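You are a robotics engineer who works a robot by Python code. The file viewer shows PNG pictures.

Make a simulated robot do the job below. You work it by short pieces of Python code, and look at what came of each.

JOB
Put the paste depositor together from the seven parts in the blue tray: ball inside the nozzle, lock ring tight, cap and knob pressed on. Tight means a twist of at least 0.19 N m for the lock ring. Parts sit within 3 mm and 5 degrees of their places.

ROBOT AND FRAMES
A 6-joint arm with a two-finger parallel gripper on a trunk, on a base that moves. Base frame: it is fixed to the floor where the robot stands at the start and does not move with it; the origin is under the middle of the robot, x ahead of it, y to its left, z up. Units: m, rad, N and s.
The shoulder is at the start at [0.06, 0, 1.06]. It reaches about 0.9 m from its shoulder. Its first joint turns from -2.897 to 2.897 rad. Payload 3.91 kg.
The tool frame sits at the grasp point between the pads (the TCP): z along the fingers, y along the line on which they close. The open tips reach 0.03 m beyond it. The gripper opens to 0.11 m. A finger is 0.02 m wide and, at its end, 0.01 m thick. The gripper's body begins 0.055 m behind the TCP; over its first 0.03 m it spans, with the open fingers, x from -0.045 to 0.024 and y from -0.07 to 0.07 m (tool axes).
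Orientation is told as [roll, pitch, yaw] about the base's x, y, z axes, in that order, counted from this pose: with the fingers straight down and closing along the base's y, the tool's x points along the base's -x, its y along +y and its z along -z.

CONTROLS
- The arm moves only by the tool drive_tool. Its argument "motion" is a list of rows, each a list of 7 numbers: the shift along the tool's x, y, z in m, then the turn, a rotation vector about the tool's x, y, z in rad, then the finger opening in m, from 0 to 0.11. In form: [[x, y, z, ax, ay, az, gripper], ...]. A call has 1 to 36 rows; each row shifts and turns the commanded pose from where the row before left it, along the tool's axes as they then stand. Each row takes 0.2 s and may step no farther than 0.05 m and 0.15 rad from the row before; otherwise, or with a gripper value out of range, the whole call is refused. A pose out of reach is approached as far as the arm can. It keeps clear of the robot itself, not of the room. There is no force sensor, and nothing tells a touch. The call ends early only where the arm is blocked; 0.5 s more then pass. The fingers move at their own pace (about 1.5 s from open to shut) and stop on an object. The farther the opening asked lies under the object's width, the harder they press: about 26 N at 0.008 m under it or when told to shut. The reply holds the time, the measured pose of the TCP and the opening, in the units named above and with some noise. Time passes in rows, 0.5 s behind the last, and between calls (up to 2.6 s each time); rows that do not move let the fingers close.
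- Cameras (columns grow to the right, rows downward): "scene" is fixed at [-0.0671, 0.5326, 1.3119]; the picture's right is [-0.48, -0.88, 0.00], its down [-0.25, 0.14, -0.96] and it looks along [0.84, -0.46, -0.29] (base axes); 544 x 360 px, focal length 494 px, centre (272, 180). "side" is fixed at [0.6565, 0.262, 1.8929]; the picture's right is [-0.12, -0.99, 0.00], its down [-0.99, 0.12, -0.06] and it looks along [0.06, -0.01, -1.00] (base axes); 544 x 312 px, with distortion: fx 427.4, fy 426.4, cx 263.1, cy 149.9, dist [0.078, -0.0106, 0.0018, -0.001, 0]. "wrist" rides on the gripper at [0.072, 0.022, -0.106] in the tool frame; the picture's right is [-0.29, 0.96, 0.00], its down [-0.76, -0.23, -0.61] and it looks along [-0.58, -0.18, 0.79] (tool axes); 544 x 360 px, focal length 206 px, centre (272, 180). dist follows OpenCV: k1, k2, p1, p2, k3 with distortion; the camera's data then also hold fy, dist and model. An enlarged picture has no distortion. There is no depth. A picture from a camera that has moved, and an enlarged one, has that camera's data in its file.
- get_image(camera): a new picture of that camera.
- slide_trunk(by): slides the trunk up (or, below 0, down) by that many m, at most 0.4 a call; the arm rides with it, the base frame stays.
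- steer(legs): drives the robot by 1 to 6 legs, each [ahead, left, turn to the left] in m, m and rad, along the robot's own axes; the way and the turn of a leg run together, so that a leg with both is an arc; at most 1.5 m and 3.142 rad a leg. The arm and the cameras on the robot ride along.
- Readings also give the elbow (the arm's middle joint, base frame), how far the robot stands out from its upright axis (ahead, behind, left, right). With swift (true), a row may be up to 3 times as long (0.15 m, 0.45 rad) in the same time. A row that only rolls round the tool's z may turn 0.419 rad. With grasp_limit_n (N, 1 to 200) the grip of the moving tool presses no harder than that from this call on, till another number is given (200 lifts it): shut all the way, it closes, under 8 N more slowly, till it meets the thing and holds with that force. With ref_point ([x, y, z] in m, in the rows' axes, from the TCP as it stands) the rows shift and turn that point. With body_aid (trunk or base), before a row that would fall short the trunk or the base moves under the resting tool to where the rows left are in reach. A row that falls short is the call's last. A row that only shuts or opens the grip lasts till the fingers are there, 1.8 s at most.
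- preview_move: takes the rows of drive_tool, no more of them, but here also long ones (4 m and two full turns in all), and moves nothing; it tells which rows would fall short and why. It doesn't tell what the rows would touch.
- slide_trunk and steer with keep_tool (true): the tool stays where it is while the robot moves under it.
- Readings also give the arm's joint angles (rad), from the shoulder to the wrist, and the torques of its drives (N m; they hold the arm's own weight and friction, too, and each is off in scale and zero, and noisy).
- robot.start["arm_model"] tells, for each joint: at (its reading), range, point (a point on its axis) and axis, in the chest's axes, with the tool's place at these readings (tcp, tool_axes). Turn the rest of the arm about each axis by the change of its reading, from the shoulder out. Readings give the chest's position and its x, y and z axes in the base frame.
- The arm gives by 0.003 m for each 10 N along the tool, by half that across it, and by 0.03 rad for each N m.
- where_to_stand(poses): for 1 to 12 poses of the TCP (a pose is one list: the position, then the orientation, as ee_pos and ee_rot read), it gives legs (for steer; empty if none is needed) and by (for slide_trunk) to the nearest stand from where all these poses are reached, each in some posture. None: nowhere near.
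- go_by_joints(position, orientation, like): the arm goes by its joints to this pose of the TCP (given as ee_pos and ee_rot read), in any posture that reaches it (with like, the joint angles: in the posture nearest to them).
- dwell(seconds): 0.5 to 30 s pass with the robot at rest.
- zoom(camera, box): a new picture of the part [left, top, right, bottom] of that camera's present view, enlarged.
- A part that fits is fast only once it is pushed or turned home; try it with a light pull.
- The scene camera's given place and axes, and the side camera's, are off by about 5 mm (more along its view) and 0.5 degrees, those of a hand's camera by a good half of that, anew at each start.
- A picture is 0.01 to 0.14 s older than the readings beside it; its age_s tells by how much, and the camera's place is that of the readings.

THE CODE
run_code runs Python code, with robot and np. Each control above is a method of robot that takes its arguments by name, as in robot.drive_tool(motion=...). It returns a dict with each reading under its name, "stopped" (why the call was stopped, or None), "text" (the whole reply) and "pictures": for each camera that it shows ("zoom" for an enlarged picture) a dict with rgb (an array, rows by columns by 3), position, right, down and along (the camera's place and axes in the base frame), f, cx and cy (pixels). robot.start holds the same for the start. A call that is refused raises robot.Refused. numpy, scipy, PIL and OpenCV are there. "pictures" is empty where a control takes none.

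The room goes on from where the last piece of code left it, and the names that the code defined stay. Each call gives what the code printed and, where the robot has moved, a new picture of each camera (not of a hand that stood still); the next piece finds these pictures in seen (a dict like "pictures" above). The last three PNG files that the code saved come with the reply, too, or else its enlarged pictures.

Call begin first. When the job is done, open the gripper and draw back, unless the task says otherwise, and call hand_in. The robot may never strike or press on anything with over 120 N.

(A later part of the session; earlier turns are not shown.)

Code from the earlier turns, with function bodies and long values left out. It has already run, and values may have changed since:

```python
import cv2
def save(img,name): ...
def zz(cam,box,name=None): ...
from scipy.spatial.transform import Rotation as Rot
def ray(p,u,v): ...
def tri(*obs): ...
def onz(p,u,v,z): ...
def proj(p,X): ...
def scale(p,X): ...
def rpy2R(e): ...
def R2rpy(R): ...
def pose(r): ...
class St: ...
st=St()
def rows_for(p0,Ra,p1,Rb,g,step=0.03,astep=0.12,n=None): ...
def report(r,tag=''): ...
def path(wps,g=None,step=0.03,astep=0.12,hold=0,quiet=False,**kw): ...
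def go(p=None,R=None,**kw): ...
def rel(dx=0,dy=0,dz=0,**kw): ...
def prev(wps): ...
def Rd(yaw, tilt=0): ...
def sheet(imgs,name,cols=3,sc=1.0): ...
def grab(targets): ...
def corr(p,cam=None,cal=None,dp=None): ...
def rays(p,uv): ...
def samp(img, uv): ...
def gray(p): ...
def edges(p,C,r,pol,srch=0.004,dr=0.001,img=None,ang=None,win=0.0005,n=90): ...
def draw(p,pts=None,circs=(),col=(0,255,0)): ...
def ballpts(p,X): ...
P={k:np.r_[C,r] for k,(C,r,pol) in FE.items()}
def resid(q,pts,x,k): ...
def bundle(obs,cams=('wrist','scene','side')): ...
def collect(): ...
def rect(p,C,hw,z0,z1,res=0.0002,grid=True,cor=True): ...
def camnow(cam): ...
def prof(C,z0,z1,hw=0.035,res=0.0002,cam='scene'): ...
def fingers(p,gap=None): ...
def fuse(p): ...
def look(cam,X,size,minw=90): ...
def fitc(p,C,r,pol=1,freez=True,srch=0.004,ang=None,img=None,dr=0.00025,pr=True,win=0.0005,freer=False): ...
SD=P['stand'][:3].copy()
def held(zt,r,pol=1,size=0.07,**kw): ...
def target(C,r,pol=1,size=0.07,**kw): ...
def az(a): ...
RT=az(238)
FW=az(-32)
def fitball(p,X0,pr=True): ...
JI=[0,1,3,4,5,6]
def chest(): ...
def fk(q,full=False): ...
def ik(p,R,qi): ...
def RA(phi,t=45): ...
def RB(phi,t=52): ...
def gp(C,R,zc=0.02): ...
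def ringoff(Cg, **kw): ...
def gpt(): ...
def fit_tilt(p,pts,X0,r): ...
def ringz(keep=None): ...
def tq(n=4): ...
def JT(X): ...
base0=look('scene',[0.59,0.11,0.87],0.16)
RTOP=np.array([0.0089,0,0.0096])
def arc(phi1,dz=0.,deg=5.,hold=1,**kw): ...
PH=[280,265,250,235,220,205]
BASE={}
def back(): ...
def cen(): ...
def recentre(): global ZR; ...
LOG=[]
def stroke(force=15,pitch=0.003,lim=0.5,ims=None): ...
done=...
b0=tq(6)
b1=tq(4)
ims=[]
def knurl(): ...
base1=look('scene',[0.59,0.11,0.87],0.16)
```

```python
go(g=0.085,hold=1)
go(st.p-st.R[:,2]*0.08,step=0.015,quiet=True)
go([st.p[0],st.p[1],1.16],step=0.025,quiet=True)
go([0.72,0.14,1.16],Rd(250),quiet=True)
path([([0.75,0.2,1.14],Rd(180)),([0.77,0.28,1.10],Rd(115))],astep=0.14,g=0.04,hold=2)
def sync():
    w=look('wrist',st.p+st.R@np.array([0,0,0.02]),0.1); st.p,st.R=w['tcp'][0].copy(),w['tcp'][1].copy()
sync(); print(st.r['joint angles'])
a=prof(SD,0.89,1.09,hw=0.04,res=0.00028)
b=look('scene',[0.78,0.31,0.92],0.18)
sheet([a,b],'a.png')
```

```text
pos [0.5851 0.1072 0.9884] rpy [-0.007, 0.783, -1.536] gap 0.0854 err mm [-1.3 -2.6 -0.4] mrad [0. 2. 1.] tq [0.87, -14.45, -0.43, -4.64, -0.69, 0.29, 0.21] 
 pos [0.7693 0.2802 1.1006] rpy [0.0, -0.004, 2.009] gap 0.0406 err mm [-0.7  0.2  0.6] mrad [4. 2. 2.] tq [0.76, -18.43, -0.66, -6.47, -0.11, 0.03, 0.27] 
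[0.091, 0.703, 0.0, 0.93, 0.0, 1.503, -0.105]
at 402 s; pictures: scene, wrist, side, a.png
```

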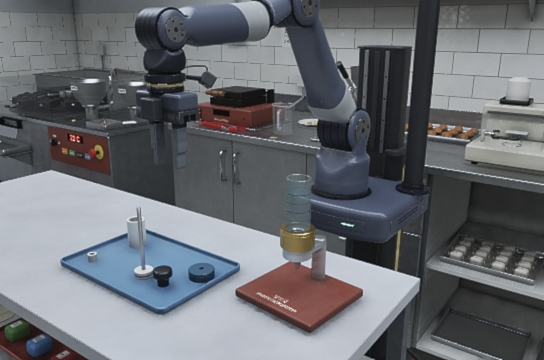

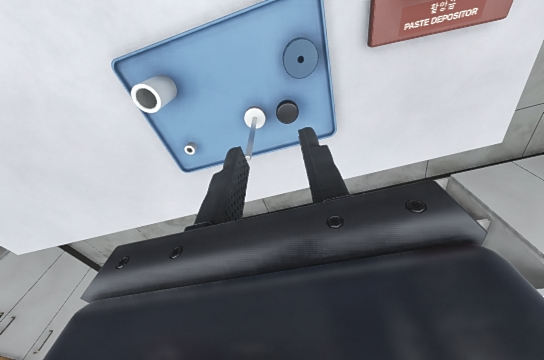

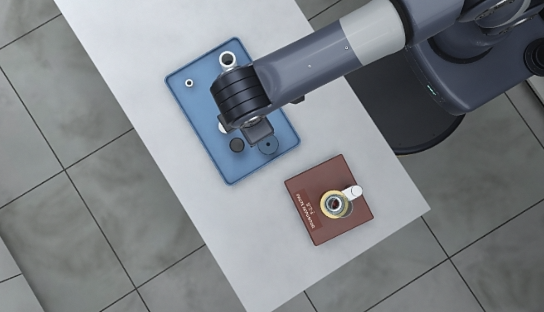

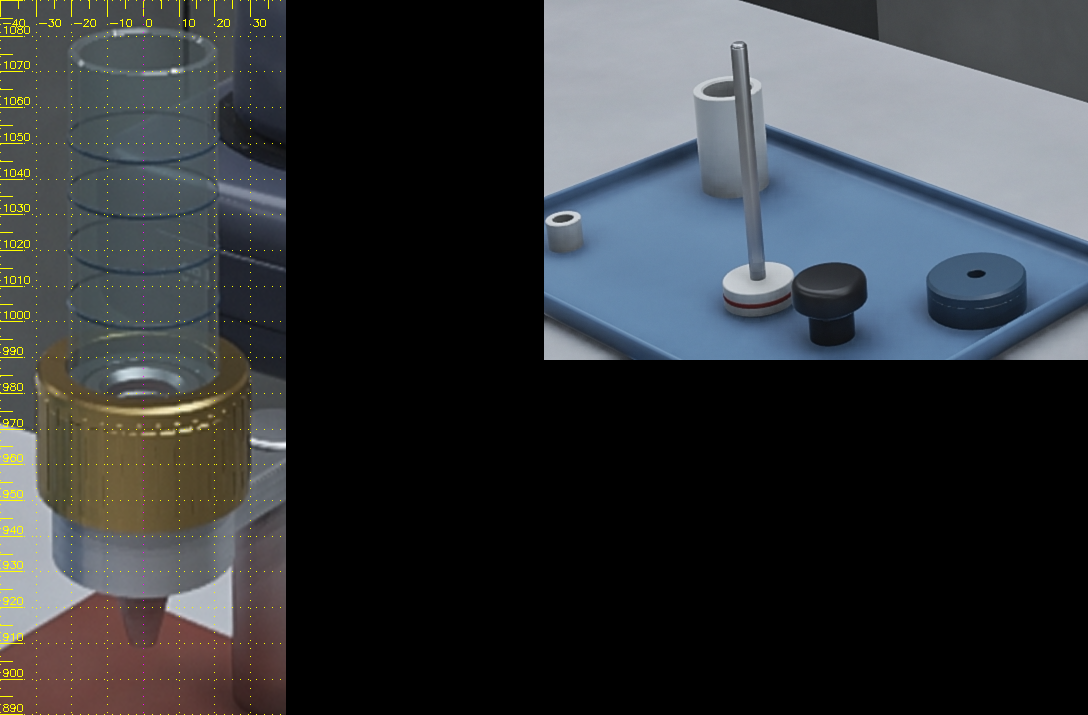

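```python
PS=np.array([0.791,0.3393,0.8682])
go([PS[0],PS[1],1.04],Rd(80),g=0.035,step=0.02,hold=2)
w=look('wrist',PS,0.06); X=fitc(w,PS,0.0166,pol=-1,freez=False,dr=0.001,freer=True); w1=w
w2=look('wrist',[PS[0],PS[1],0.994],0.04)
sheet([draw(w1,w1['pts']),draw(corr(w2),None,[(np.r_[X[:2],0.9935],0.004)])],'a.png',sc=1.5)
d=X-w['tcp'][0]; print(d)
```

```text
pos [0.7923 0.339  1.0402] rpy [0.001, 0.004, 1.397] gap 0.0342 err mm [ 1.3 -0.3  0.2] mrad [-4.  2.  1.] tq [0.48, -20.74, -0.58, -6.22, -0.12, -0.02, 0.16] 
wrist world [791.68 339.83 868.2 ] rel [  -0.      0.13 -171.94] tool [ -1.01  -0.26 171.93] r 17.44 score 22.9 82 rms 0.077
[-0.      0.0001 -0.1719]
at 403 s; pictures: scene, wrist, side, a.png
```

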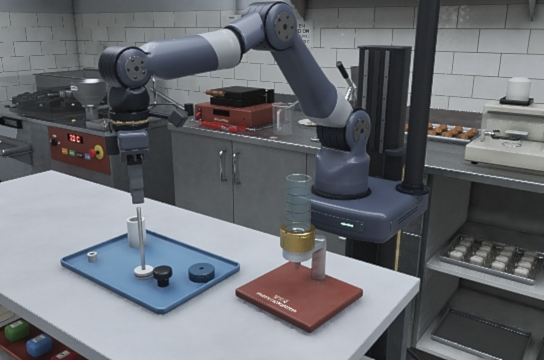

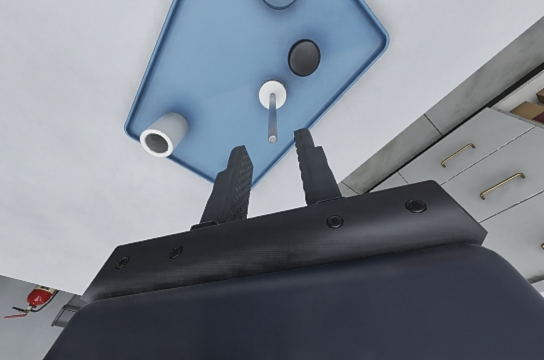

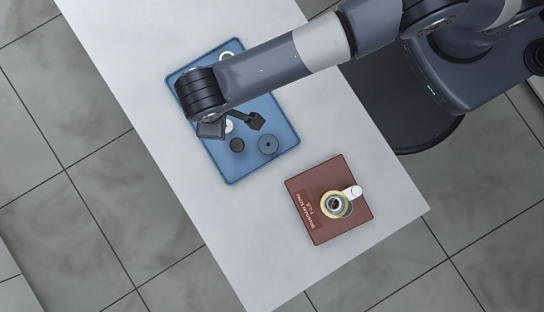

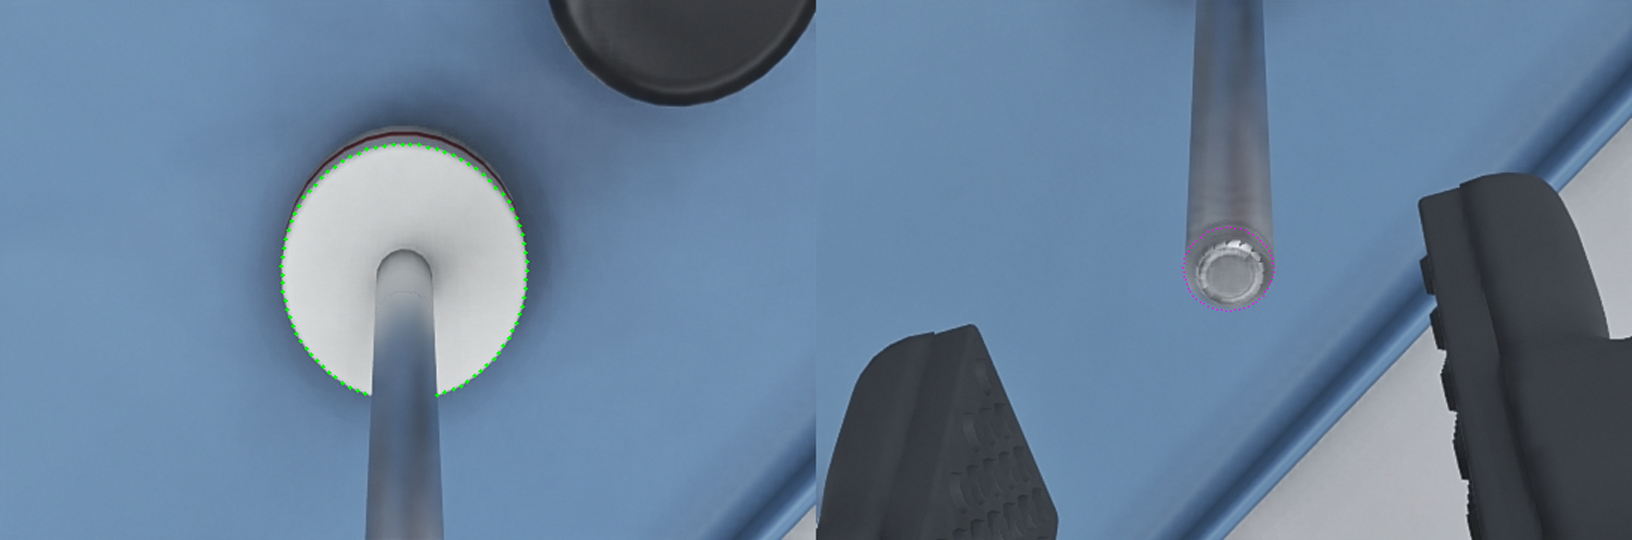

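```python
rel(dz=-0.048,step=0.012,hold=2)
w=look('wrist',PS,0.06); X=fitc(w,PS,0.01744,pol=-1,freez=False); d=X-w['tcp'][0]
if np.hypot(*d[:2])>0.0012: rel(d[0]*0.7,d[1]*0.7,0,hold=1)
go(g=0.0,hold=3,grasp_limit_n=25)
w=look('wrist',PS,0.06); X=fitc(w,PS,0.01744,pol=-1,freez=False); ZP=(w['tcp'][0]-X)[2]
rel(dz=0.02,step=0.005,quiet=True); rel(dz=0.08,step=0.025,quiet=True)
path([([0.70,0.20,1.24],Rd(58)),([SD[0],SD[1],1.24],Rd(58)),([SD[0],SD[1],1.225],Rd(58))],step=0.025,hold=3)
h=held(ZP,0.01744,pol=-1,freez=False,size=0.05)
save(prof(SD,1.05,1.25,hw=0.035,res=0.00025),'a.png'); save(cv2.resize(st.wh['rgb'],None,fx=2,fy=2),'b.png')
```

```text
pos [0.7908 0.3375 0.9908] rpy [0.0, 0.004, 1.4] gap 0.0342 err mm [-0.2 -1.8 -1.2] mrad [-4.  1.  4.] tq [0.39, -21.14, -0.46, -6.09, -0.08, 0.01, 0.26] 
wrist world [791.14 338.44 868.2 ] rel [   0.41    0.63 -122.57] tool [ -1.25  -0.49 122.57] r 17.44 score 22.9 80 rms 0.087
 pos [0.791  0.338  0.9909] rpy [0.002, 0.006, 1.4] gap 0.0069 err mm [ 0.  -1.3 -1.1] mrad [-6.  3.  4.] tq [0.7, -20.73, -0.44, -6.33, -0.04, 0.07, 0.27] 
wrist world [790.27 338.75 868.2 ] rel [   0.      0.34 -122.89] tool [ -1.12  -0.13 122.88] r 17.44 score 22.8 81 rms 0.122
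 pos [0.5848 0.1214 1.2243] rpy [-0.003, 0.008, 1.014] gap 0.0069 err mm [-0.1 -2.  -0.7] mrad [-8.  2.  2.] tq [0.68, -16.53, -0.5, -7.13, -0.15, 0.11, 0.27] 
wrist world [ 585.42  121.53 1101.53] rel [   0.57   -0.13 -122.88] tool [ -1.14  -0.13 122.88] r 17.44 score 21.8 78 rms 0.167
at 413 s; pictures: scene, wrist, side, a.png, b.png
```

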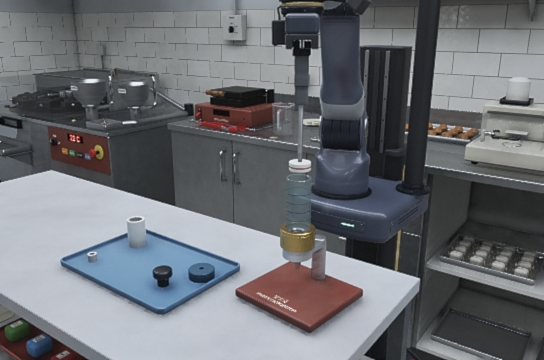

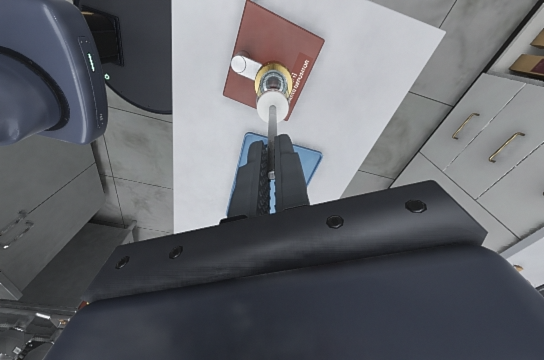

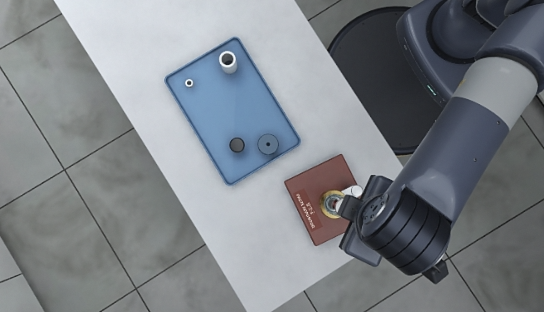

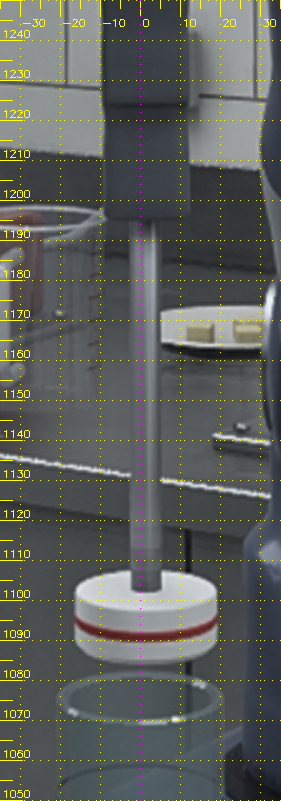

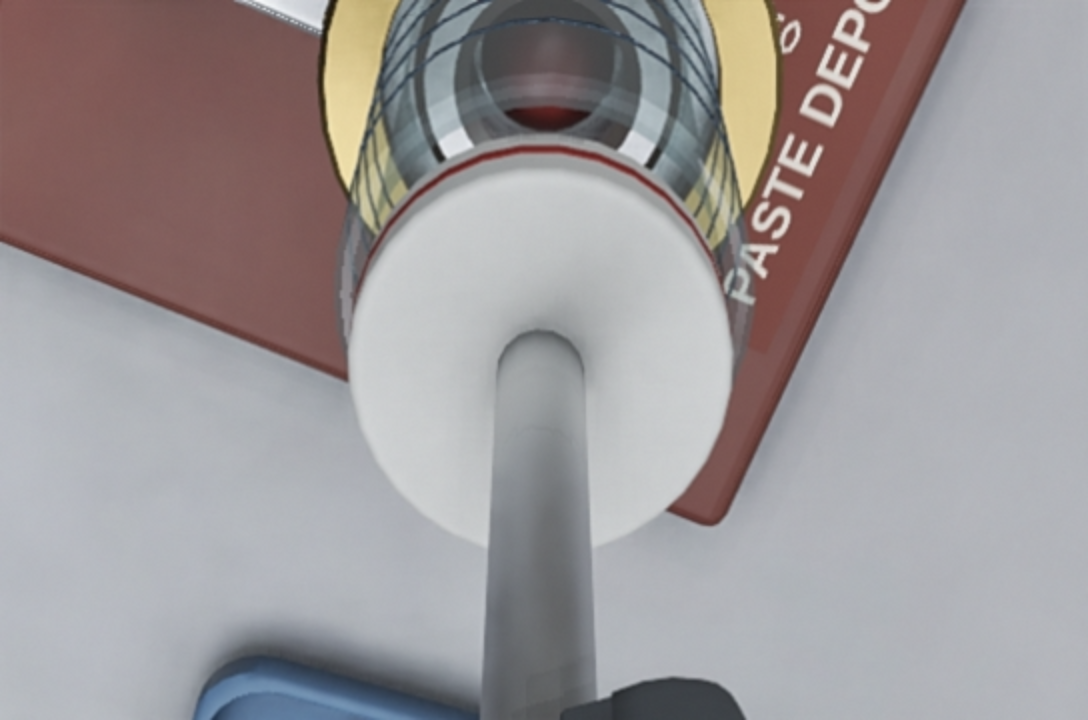

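```python
go(st.p-RT*0.0009+[0,0,-0.0105],step=0.004,hold=2)
h=held(ZP,0.01744,pol=-1,freez=False,size=0.05)
save(prof(SD,1.055,1.11,hw=0.03,res=0.0001),'a.png'); save(cv2.resize(st.wh['rgb'],None,fx=2,fy=2,interpolation=cv2.INTER_CUBIC),'b.png')
```

```text
pos [0.585  0.1232 1.2139] rpy [-0.003, 0.008, 1.014] gap 0.0069 err mm [-0.4 -1.  -0.6] mrad [-8.  2.  2.] tq [0.91, -16.97, -0.47, -7.14, -0.07, 0.12, 0.24] 
wrist world [ 584.97  123.21 1090.84] rel [   0.58   -0.09 -122.88] tool [ -1.15  -0.17 122.88] r 17.44 score 22.2 78 rms 0.16
at 414 s; pictures: scene, wrist, side, a.png, b.png
```

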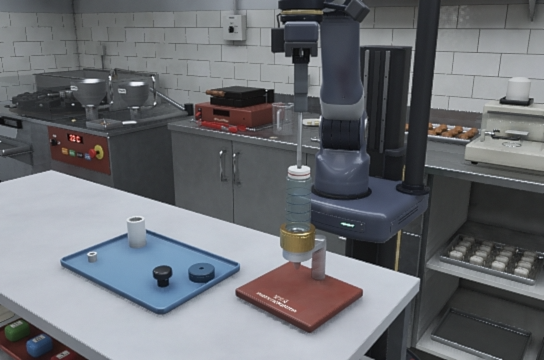

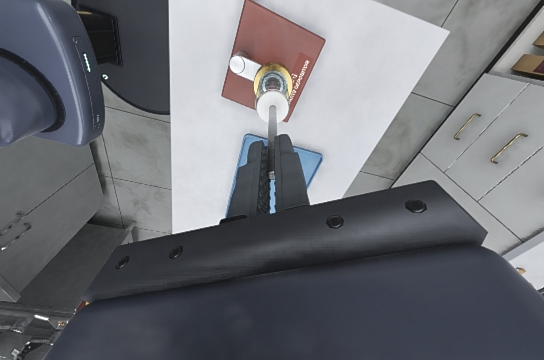

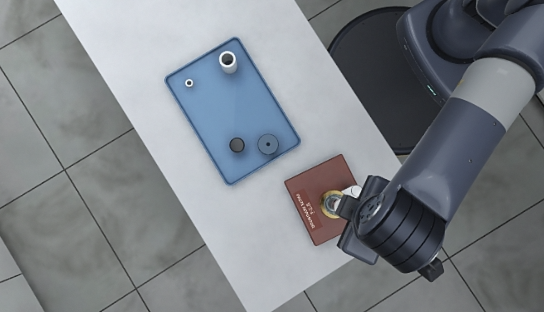

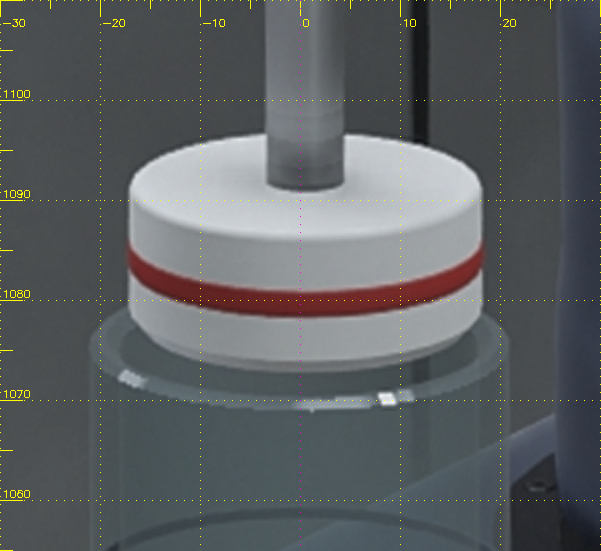

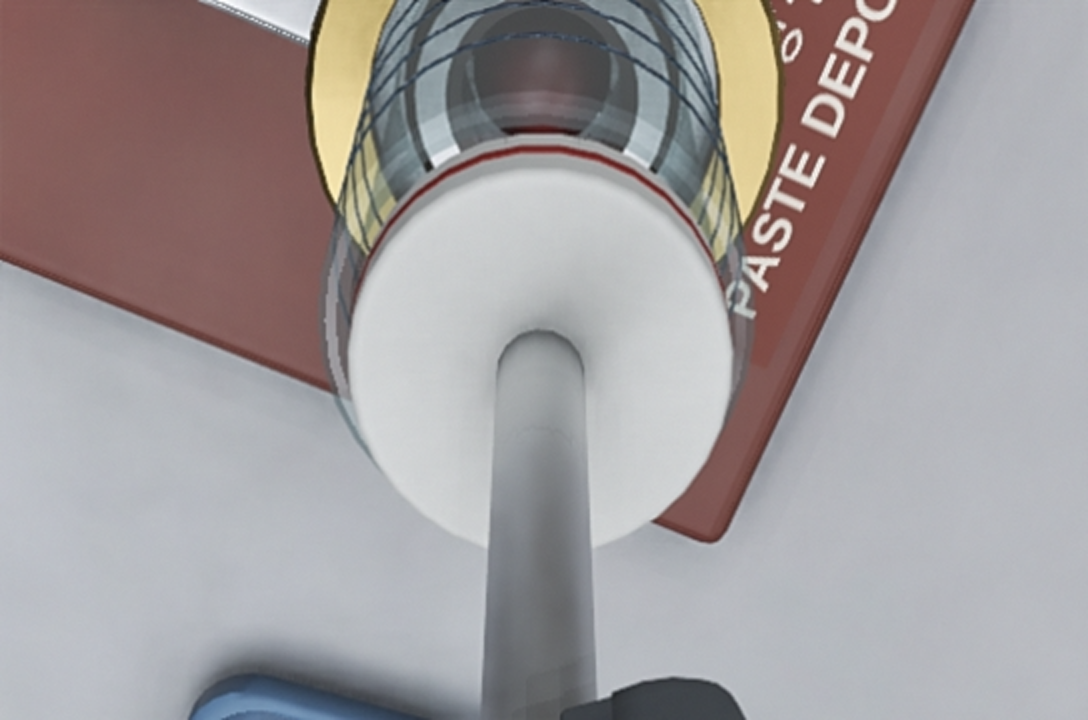

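```python
go(st.p-RT*0.0005+FW*0.0002+[0,0,-0.001],hold=1,quiet=True)
b0=tq(3)
def force(b):
    dt=tq(2)-b; W=np.linalg.solve(JT(st.p),-dt[JI]); return W
ims=[]
for dz in (0.004,0.006,0.01):
    rel(dz=-dz,step=0.002,hold=0); W=force(b0); print('F',np.round(W[:3],1),'M',np.round(W[3:],2)); ims.append(prof(SD,1.03,1.11,hw=0.03,res=0.00015))
    if W[2]>15: break
sheet(ims,'a.png')
```

```text
pos [0.5851 0.1233 1.2099] rpy [-0.002, 0.008, 1.013] gap 0.0069 err mm [-0.7 -1.2  0.4] mrad [-8.  3.  1.] tq [0.99, -17.02, -0.61, -6.76, -0.02, -0.05, 0.24] 
F [ 0.4 -0.8 -0.5] M [0.18 0.09 0.01]
 pos [0.5848 0.1226 1.2027] rpy [-0.002, 0.008, 1.013] gap 0.0069 err mm [-1.  -1.9 -0.8] mrad [-8.  3.  1.] tq [0.53, -16.81, -0.53, -6.88, -0.07, 0.03, 0.26] 
F [ 0.3 -0.2 -0. ] M [0.05 0.07 0.  ]
 pos [0.5846 0.1239 1.1934] rpy [-0.002, 0.008, 1.013] gap 0.0069 err mm [-1.2 -0.6 -0.1] mrad [-8.  3.  1.] tq [0.65, -16.44, -0.52, -7.31, -0.07, 0.1, 0.26] 
F [ 0.1 -0.3 -0.4] M [ 0.08  0.05 -0.  ]
at 422 s; pictures: scene, wrist, side, a.png
```

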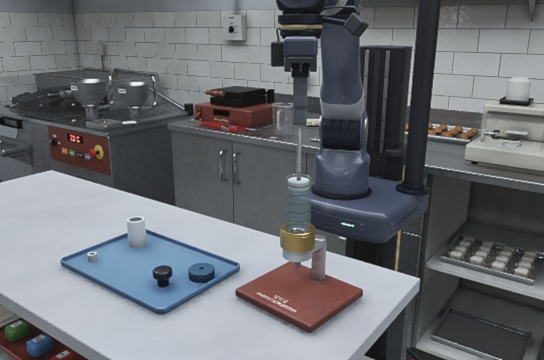

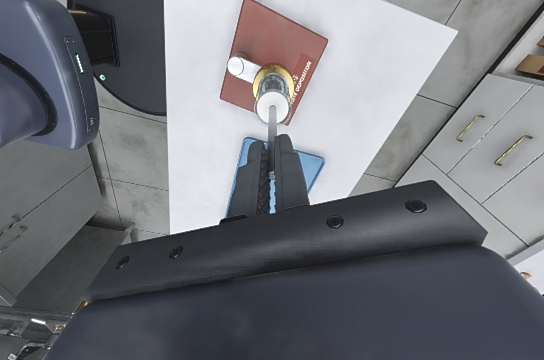

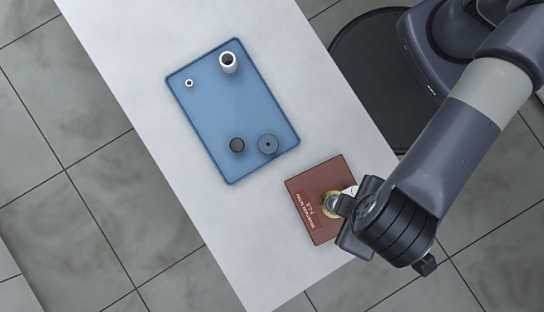

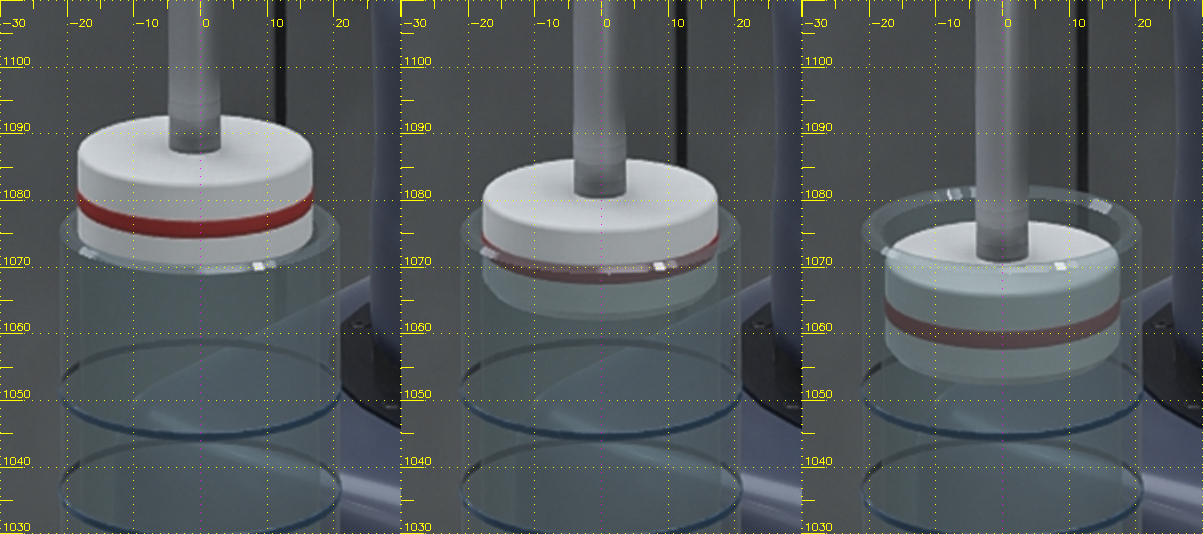

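```python
rel(dz=-0.035,step=0.005,hold=0); 
rel(dz=-0.035,step=0.005,hold=0); b0=tq(3)
for i in range(6):
    rel(dz=-0.0015,hold=0); W=force(b0); print('F',np.round(W[:3],1))
    if W[2]>3: break
save(prof(SD,0.95,1.14,hw=0.035,res=0.00022),'a.png')
```

```text
pos [0.5856 0.1224 1.1577] rpy [-0.003, 0.006, 1.016] gap 0.0069 err mm [-0.2 -2.1 -0.8] mrad [-7.  1.  4.] tq [1.1, -16.9, -0.46, -7.03, -0.08, 0.06, 0.23] 
 pos [0.5851 0.1236 1.1236] rpy [-0.003, 0.006, 1.016] gap 0.0069 err mm [-0.7 -0.9  0.1] mrad [-7.  1.  4.] tq [1.34, -16.62, -0.52, -7.13, -0.01, 0.0, 0.18] 
 pos [0.5845 0.1228 1.1237] rpy [-0.005, 0.007, 1.014] gap 0.0069 err mm [-1.3 -1.7  1.7] mrad [-9. -1.  2.] tq [0.51, -16.35, -0.45, -6.71, -0.12, -0.02, 0.24] 
F [-1.   0.1  0.1]
 pos [0.585  0.122  1.1198] rpy [-0.005, 0.007, 1.014] gap 0.0069 err mm [-0.8 -2.5 -0.7] mrad [-9. -1.  2.] tq [0.87, -17.04, -0.64, -6.74, -0.08, 0.01, 0.26] 
F [-0.3 -0.1 -0.2]
 pos [0.5852 0.1238 1.1177] rpy [-0.005, 0.007, 1.014] gap 0.0069 err mm [-0.6 -0.7 -1.3] mrad [-9. -1.  2.] tq [0.91, -16.72, -0.63, -6.57, -0.12, -0.02, 0.24] 
F [-0.7  0.4 -0. ]
 pos [0.5851 0.1237 1.1176] rpy [-0.004, 0.005, 1.013] gap 0.0069 err mm [-0.7 -0.8  0.1] mrad [-6. -1.  1.] tq [0.63, -15.79, -0.47, -6.32, -0.04, 0.06, 0.23] 
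F [ 0.3 -0.1  2.6]
 pos [0.5851 0.1235 1.1176] rpy [-0.002, 0.005, 1.013] gap 0.0069 err mm [-0.7 -1.   1.6] mrad [-5.  1.  1.] tq [0.5, -13.38, -0.41, -4.17, 0.2, -0.15, 0.21] 
F [-0.1  0.8  6.5]
at 434 s; pictures: scene, wrist, side, a.png
```

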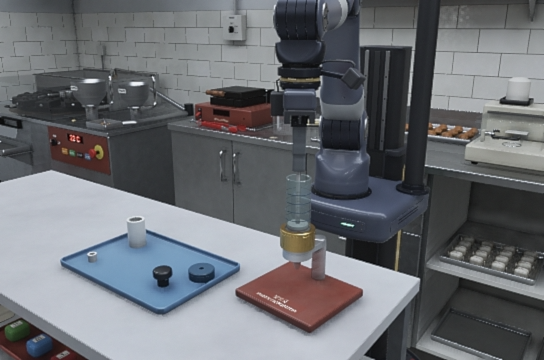

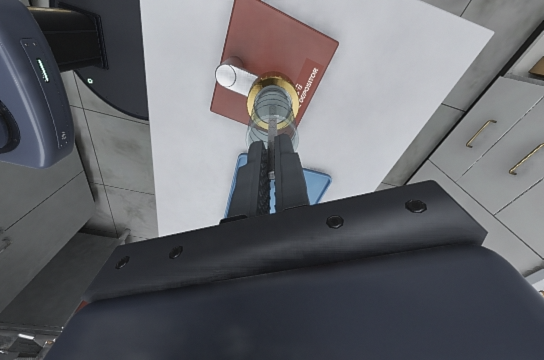

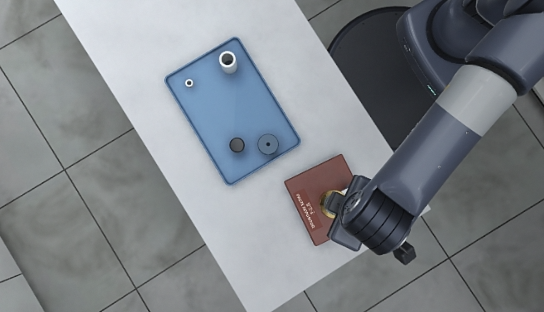

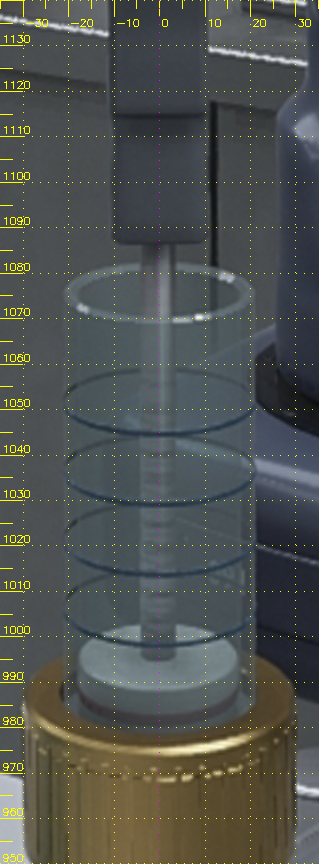

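```python
rel(dz=0.0015,hold=0,quiet=True)
go(g=0.03,hold=1,quiet=True)
rel(dz=0.06,step=0.015,quiet=True)
a=prof(SD,0.97,1.14,hw=0.03,res=0.0002)
CP=P['cap'][:3].copy()
go([CP[0],CP[1],1.16],Rd(30),g=0.066,quiet=True)
go([CP[0],CP[1],0.93],step=0.025,hold=2)
t_=target(CP,P['cap'][3],freez=False,size=0.08); sheet([a,fingers(st.wt)],'a.png')
```

```text
pos [0.7331 0.2416 0.9292] rpy [0.001, 0.003, 0.526] gap 0.0664 err mm [-1.9 -1.9 -0.8] mrad [-1.  3.  2.] tq [1.11, -18.51, -0.25, -5.55, -0.08, 0.1, 0.22] 
wrist world [734.77 243.46 872.43] rel [  1.34   2.04 -56.83] tool [-2.4   1.02 56.83] r 4.68 score 25.0 89 rms 0.085
at 442 s; pictures: scene, wrist, side, a.png
```

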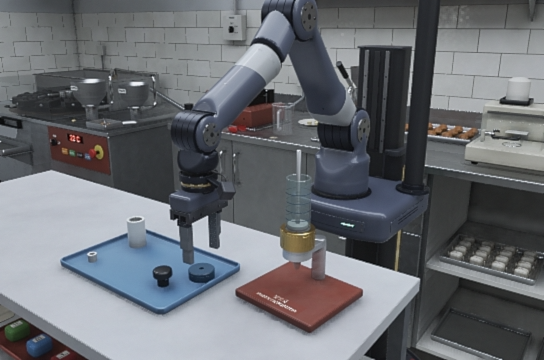

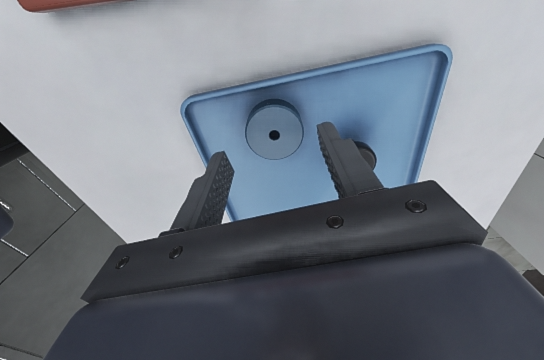

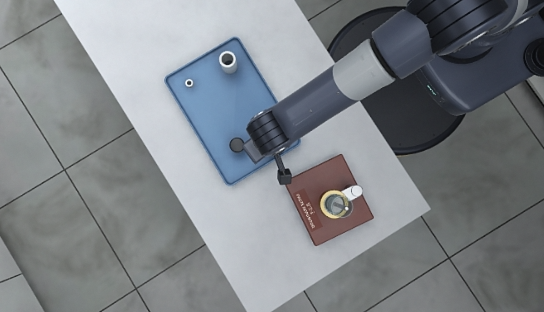

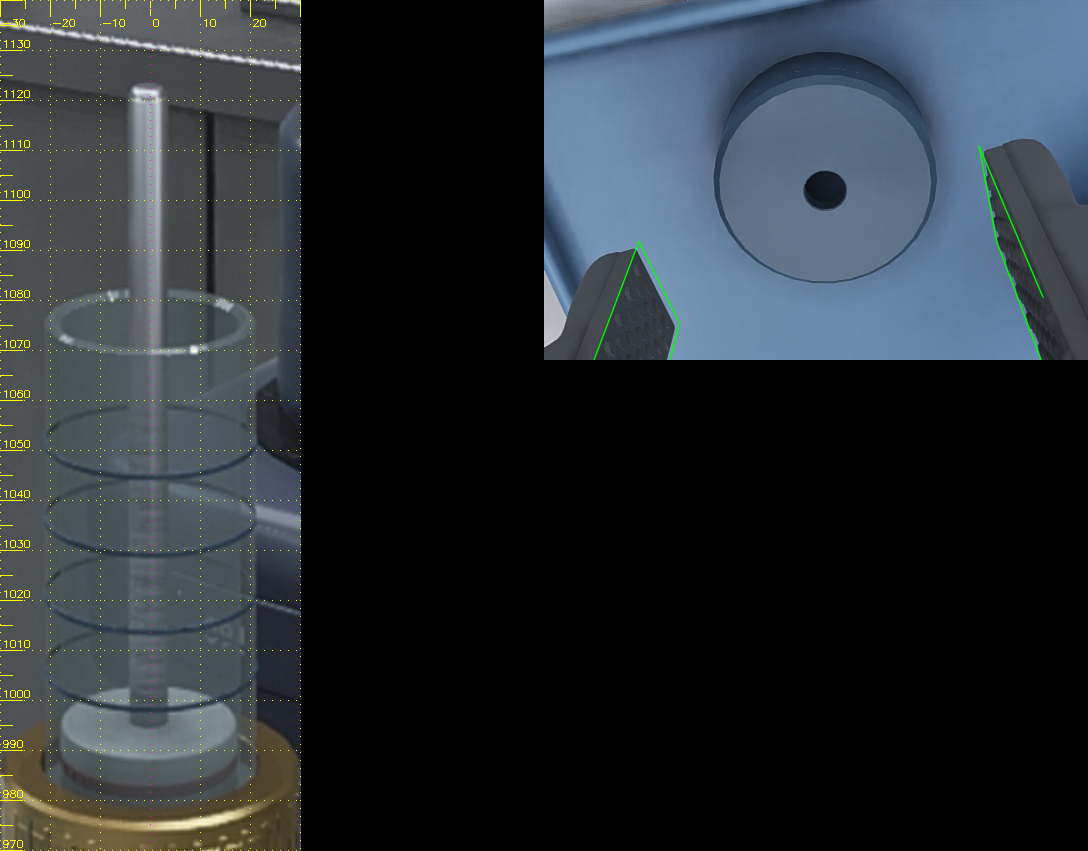

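```python
go(st.p+[t_[0]*0.8,t_[1]*0.8,t_[2]+0.0162],step=0.01,hold=2)
t_=target(CP,P['cap'][3],freez=False,size=0.07)
if np.hypot(*t_[:2])>0.001: rel(t_[0]*0.7,t_[1]*0.7,0,hold=1); t_=target(CP,P['cap'][3],freez=False,size=0.07)
go(g=0.0,hold=3,grasp_limit_n=200)
t_=target(CP,P['cap'][3],freez=False,size=0.07); ZC=-t_[2]
rel(dz=0.02,step=0.005,quiet=True); go([st.p[0],st.p[1],1.185],step=0.03,quiet=True)
go([SD[0],SD[1]+0.001,1.185],Rd(58),step=0.025,quiet=True)
go([SD[0],SD[1]+0.001,1.165],step=0.01,hold=2)
h=held(ZC,P['cap'][3],freez=False,size=0.07)
save(prof(SD,1.06,1.17,hw=0.035,res=0.00015),'a.png'); save(cv2.resize(st.wh['rgb'],None,fx=2,fy=2),'b.png')
```

```text
pos [0.7344 0.2428 0.8884] rpy [0.001, 0.003, 0.526] gap 0.0664 err mm [-1.7 -2.3 -1. ] mrad [-1.  3.  2.] tq [0.92, -19.39, -0.49, -4.85, -0.06, 0.05, 0.26] 
wrist world [734.46 243.42 872.43] rel [ -0.02   0.04 -15.64] tool [-0.06  0.02 15.64] r 4.68 score 25.0 90 rms 0.095
 pos [0.7345 0.243  0.8882] rpy [-0.001, 0.002, 0.526] gap 0.0485 err mm [-1.6 -2.1 -1.2] mrad [-2.  1.  2.] tq [1.05, -19.14, -0.5, -5.05, -0.07, 0.04, 0.22] 
wrist world [734.89 243.6  872.43] rel [  0.14  -0.11 -15.51] tool [-0.08 -0.13 15.51] r 4.68 score 25.0 90 rms 0.117
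 pos [0.5854 0.1221 1.1646] rpy [0.002, 0.001, 1.014] gap 0.0485 err mm [ 0.5 -2.3 -0.4] mrad [0. 2. 2.] tq [0.87, -15.95, -0.56, -7.19, -0.09, 0.07, 0.26] 
wrist world [ 585.14  122.97 1149.54] rel [  0.28   0.15 -15.51] tool [-0.29 -0.19 15.51] r 4.68 score 11.4 57 rms 0.288
at 453 s; pictures: scene, wrist, side, a.png, b.png
```

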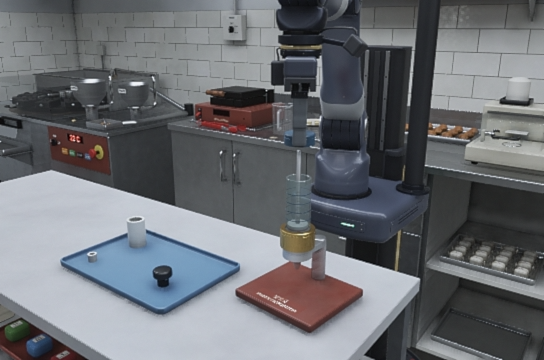

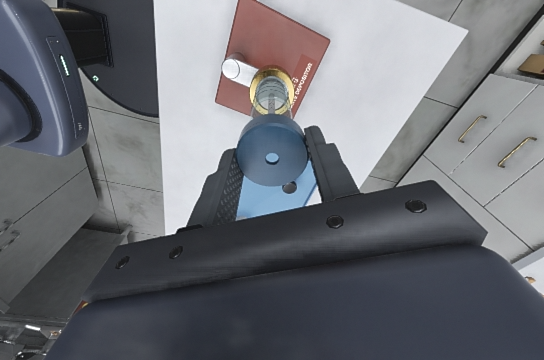

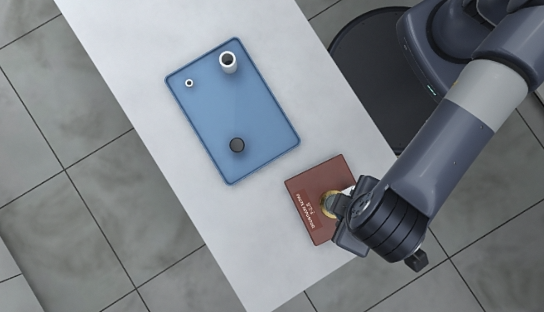

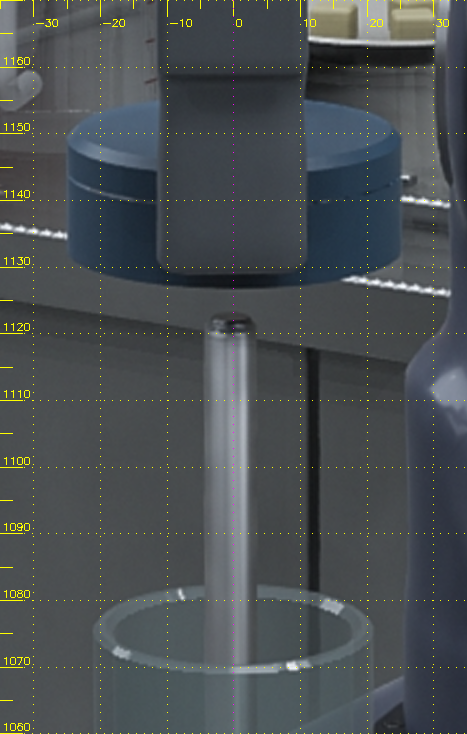

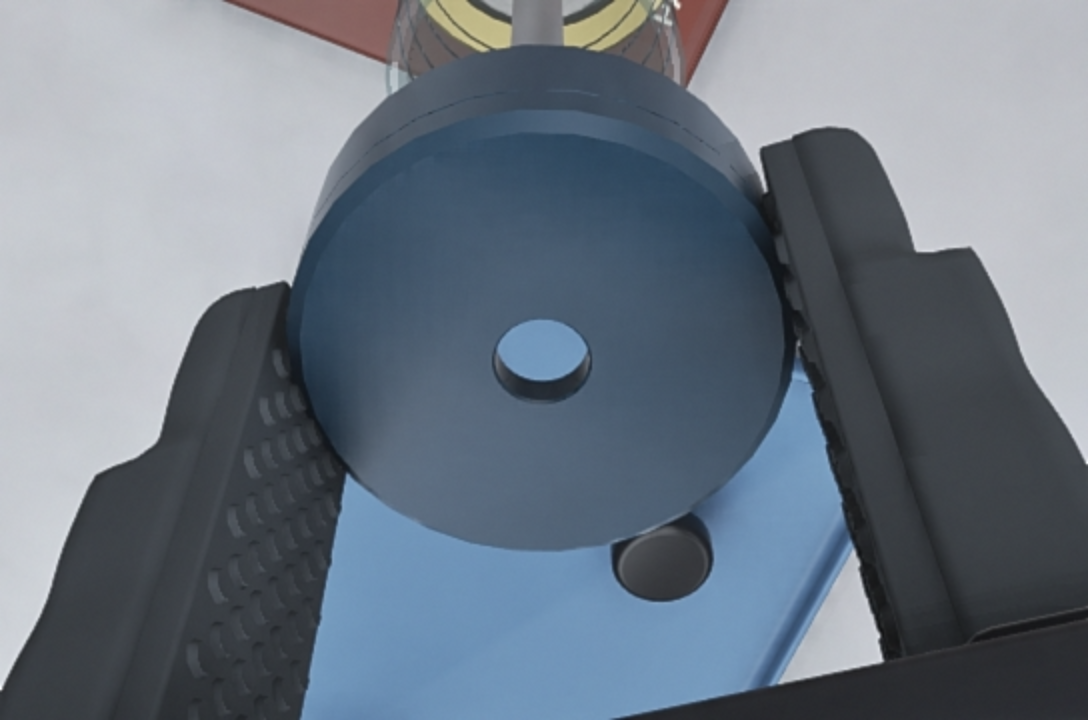

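```python
go(st.p-RT*0.0004+FW*0.0003+[0,0,-0.019],step=0.005,hold=1); b0=tq(3)
a=prof(SD,1.06,1.15,hw=0.035,res=0.00015)
for i in range(5):
    rel(dz=-0.0025,hold=0,quiet=True); W=force(b0); print(st.r['ee_pos'],'F',np.round(W[:3],1))
    if W[2]>5: break
w=look('wrist',st.p-[0,0,ZC],0.06)
sheet([a,prof(SD,1.06,1.15,hw=0.035,res=0.00015),w],'a.png')
```

```text
pos [0.5835 0.1233 1.146 ] rpy [0.002, 0.001, 1.014] gap 0.0485 err mm [-1.9 -1.3 -0. ] mrad [0. 2. 2.] tq [0.73, -16.12, -0.42, -7.17, -0.11, 0.12, 0.25] 
[0.586, 0.1232, 1.1447] F [-0.   0.2  0.5]
[0.5858, 0.123, 1.1421] F [0.2 0.2 0.2]
[0.5857, 0.1227, 1.1389] F [ 0.2 -0.1  0. ]
[0.5855, 0.1231, 1.1376] F [ 0.1 -0.1 -0. ]
[0.5847, 0.1236, 1.1343] F [-0.2  0.1  0.1]
at 463 s; pictures: scene, wrist, side, a.png
```

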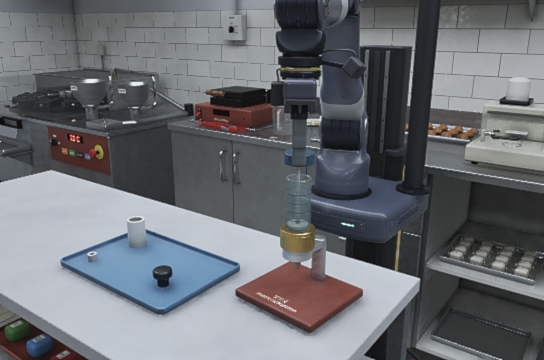

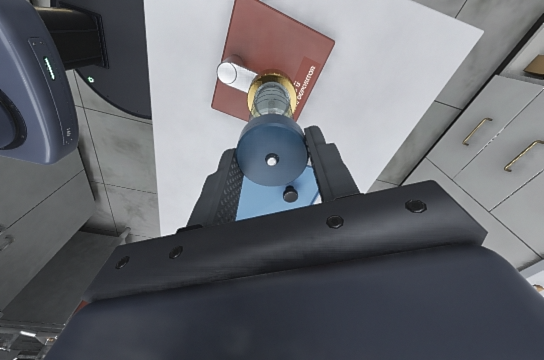

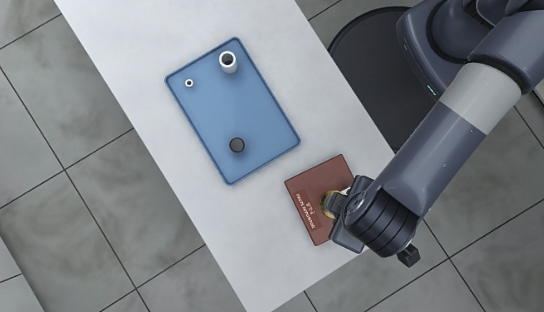

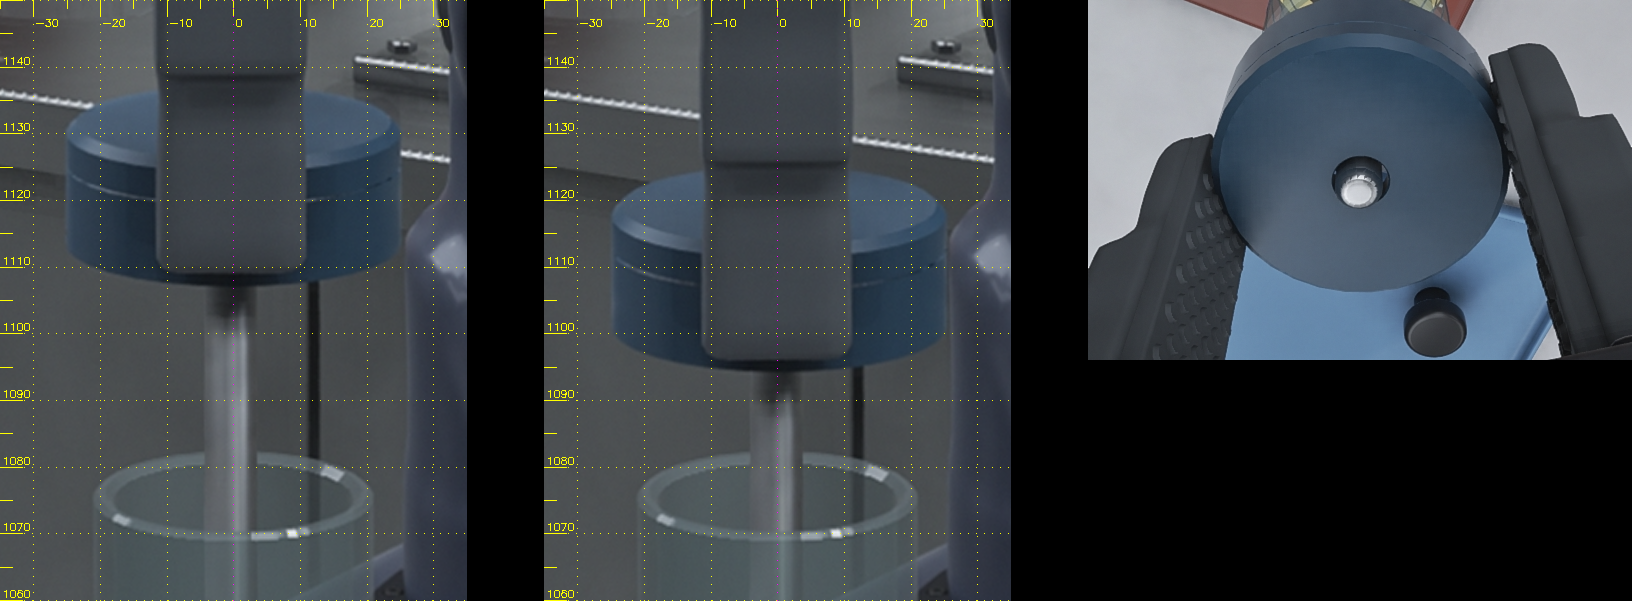

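```python
go(st.p+FW*0.0002-RT*0.0002+[0,0,-0.022],step=0.005,hold=1); b0=tq(3)
ims=[prof(SD,1.045,1.11,hw=0.03,res=0.00015)]
for i in range(12):
    rel(dz=-0.0015,hold=0,quiet=True); W=force(b0); print(round(st.p[2],4),st.r['ee_pos'],'F',np.round(W[:3],1))
    ims.append(prof(SD,1.045,1.11,hw=0.03,res=0.00015))
    if W[2]>14: break
sheet([ims[0]]+ims[-3:],'a.png',cols=4)
```

```text
pos [0.5851 0.1236 1.1105] rpy [0.002, 0.001, 1.014] gap 0.0485 err mm [-0.5 -1.1 -1. ] mrad [0. 2. 2.] tq [0.66, -16.94, -0.54, -6.48, -0.06, -0.02, 0.23] 
1.11 [0.5851, 0.1221, 1.1093] F [-0.3  0.2  0. ]
1.1085 [0.5842, 0.123, 1.1076] F [-0.5  0.6  0.2]
1.107 [0.5863, 0.1236, 1.1074] F [-0.1  0.1  0.2]
1.1055 [0.5845, 0.1235, 1.1049] F [-0.2  0.1 -0.1]
1.104 [0.584, 0.1224, 1.1057] F [-0.1  0.1 -0. ]
1.1025 [0.5853, 0.1218, 1.1016] F [-0.6  0.4  0.4]
1.101 [0.5845, 0.1232, 1.1016] F [-0.4  0.4  0.1]
1.0995 [0.5858, 0.1236, 1.0993] F [-0.  -0.2  0.2]
1.098 [0.5859, 0.1237, 1.0981] F [-0.1  0.1  0.2]
1.0965 [0.5857, 0.1227, 1.0973] F [-0.3  0.5  0.2]
1.095 [0.5857, 0.1228, 1.0972] F [-0.1  0.9  3.9]
1.0935 [0.5857, 0.1229, 1.0972] F [-1.3 -0.1  5.9]
at 484 s; pictures: scene, wrist, side, a.png
```

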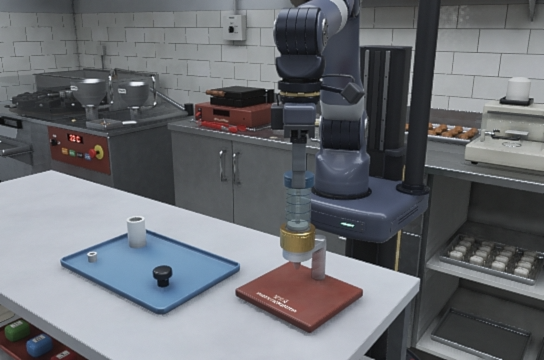

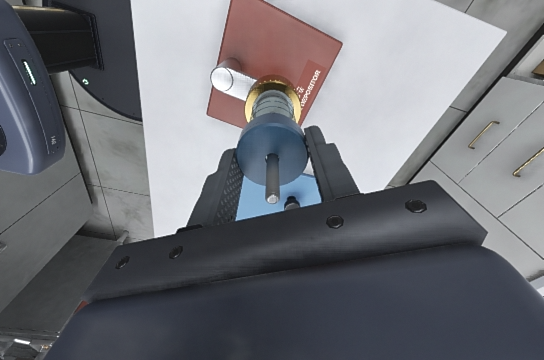

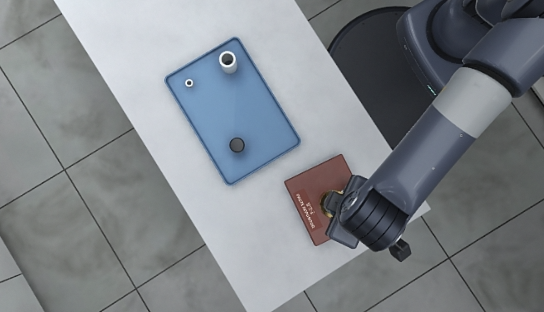

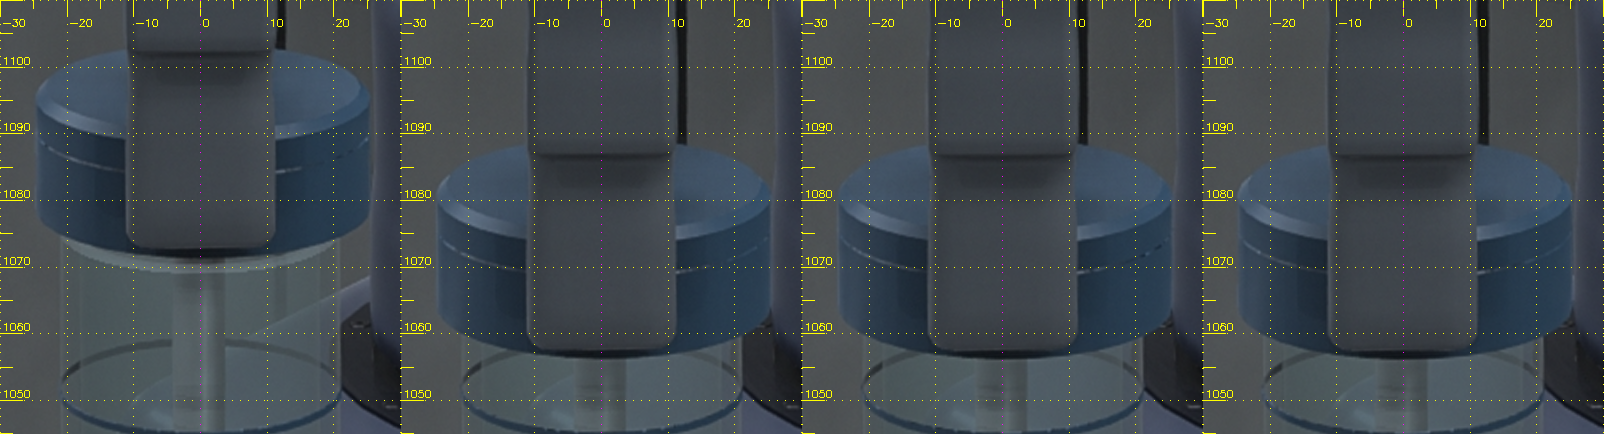

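```python
def capimg(): return prof(SD,1.045,1.11,hw=0.03,res=0.00015)
ims=[capimg()]; zc0=1.0965
for i in range(5):
    rel(dz=-0.0015,hold=0,quiet=True); W=force(b0); print(round(st.p[2],4),st.r['ee_pos'],'F',np.round(W[:3],1),st.r['finger_gap'])
    if W[2]>22: break
ims.append(capimg())
go([st.p[0],st.p[1],zc0],step=0.003,hold=1,quiet=True); W=force(b0); print('back',st.r['ee_pos'],np.round(W[:3],1)); ims.append(capimg())
for i in range(4):
    rel(dz=0.001,hold=0,quiet=True); W=force(b0); print(round(st.p[2],4),st.r['ee_pos'],'F',np.round(W[:3],1))
    if W[2]<-4.5: break
ims.append(capimg()); sheet(ims,'a.png',cols=4)
```

```text
1.092 [0.5857, 0.1229, 1.0972] F [-0.4  1.   7.7] 0.0485
1.0905 [0.5857, 0.1229, 1.0972] F [-0.7  2.1 12. ] 0.0485
1.089 [0.5857, 0.1229, 1.0972] F [-1.3  2.3 16. ] 0.0485
1.0875 [0.5857, 0.1229, 1.0972] F [-1.8  3.  17.8] 0.0485
1.086 [0.5857, 0.1229, 1.0971] F [-2.   3.1 21.5] 0.0487
back [0.5852, 0.1232, 1.0974] [-0.5  0.8 -0.2]
1.0975 [0.5852, 0.1223, 1.0969] F [-0.5  0.7 -0.2]
1.0985 [0.5851, 0.1223, 1.0969] F [ 1.1 -0.3 -3.1]
1.0995 [0.585, 0.1224, 1.0969] F [ 1.9 -1.  -6.1]
at 497 s; pictures: scene, wrist, side, a.png
```

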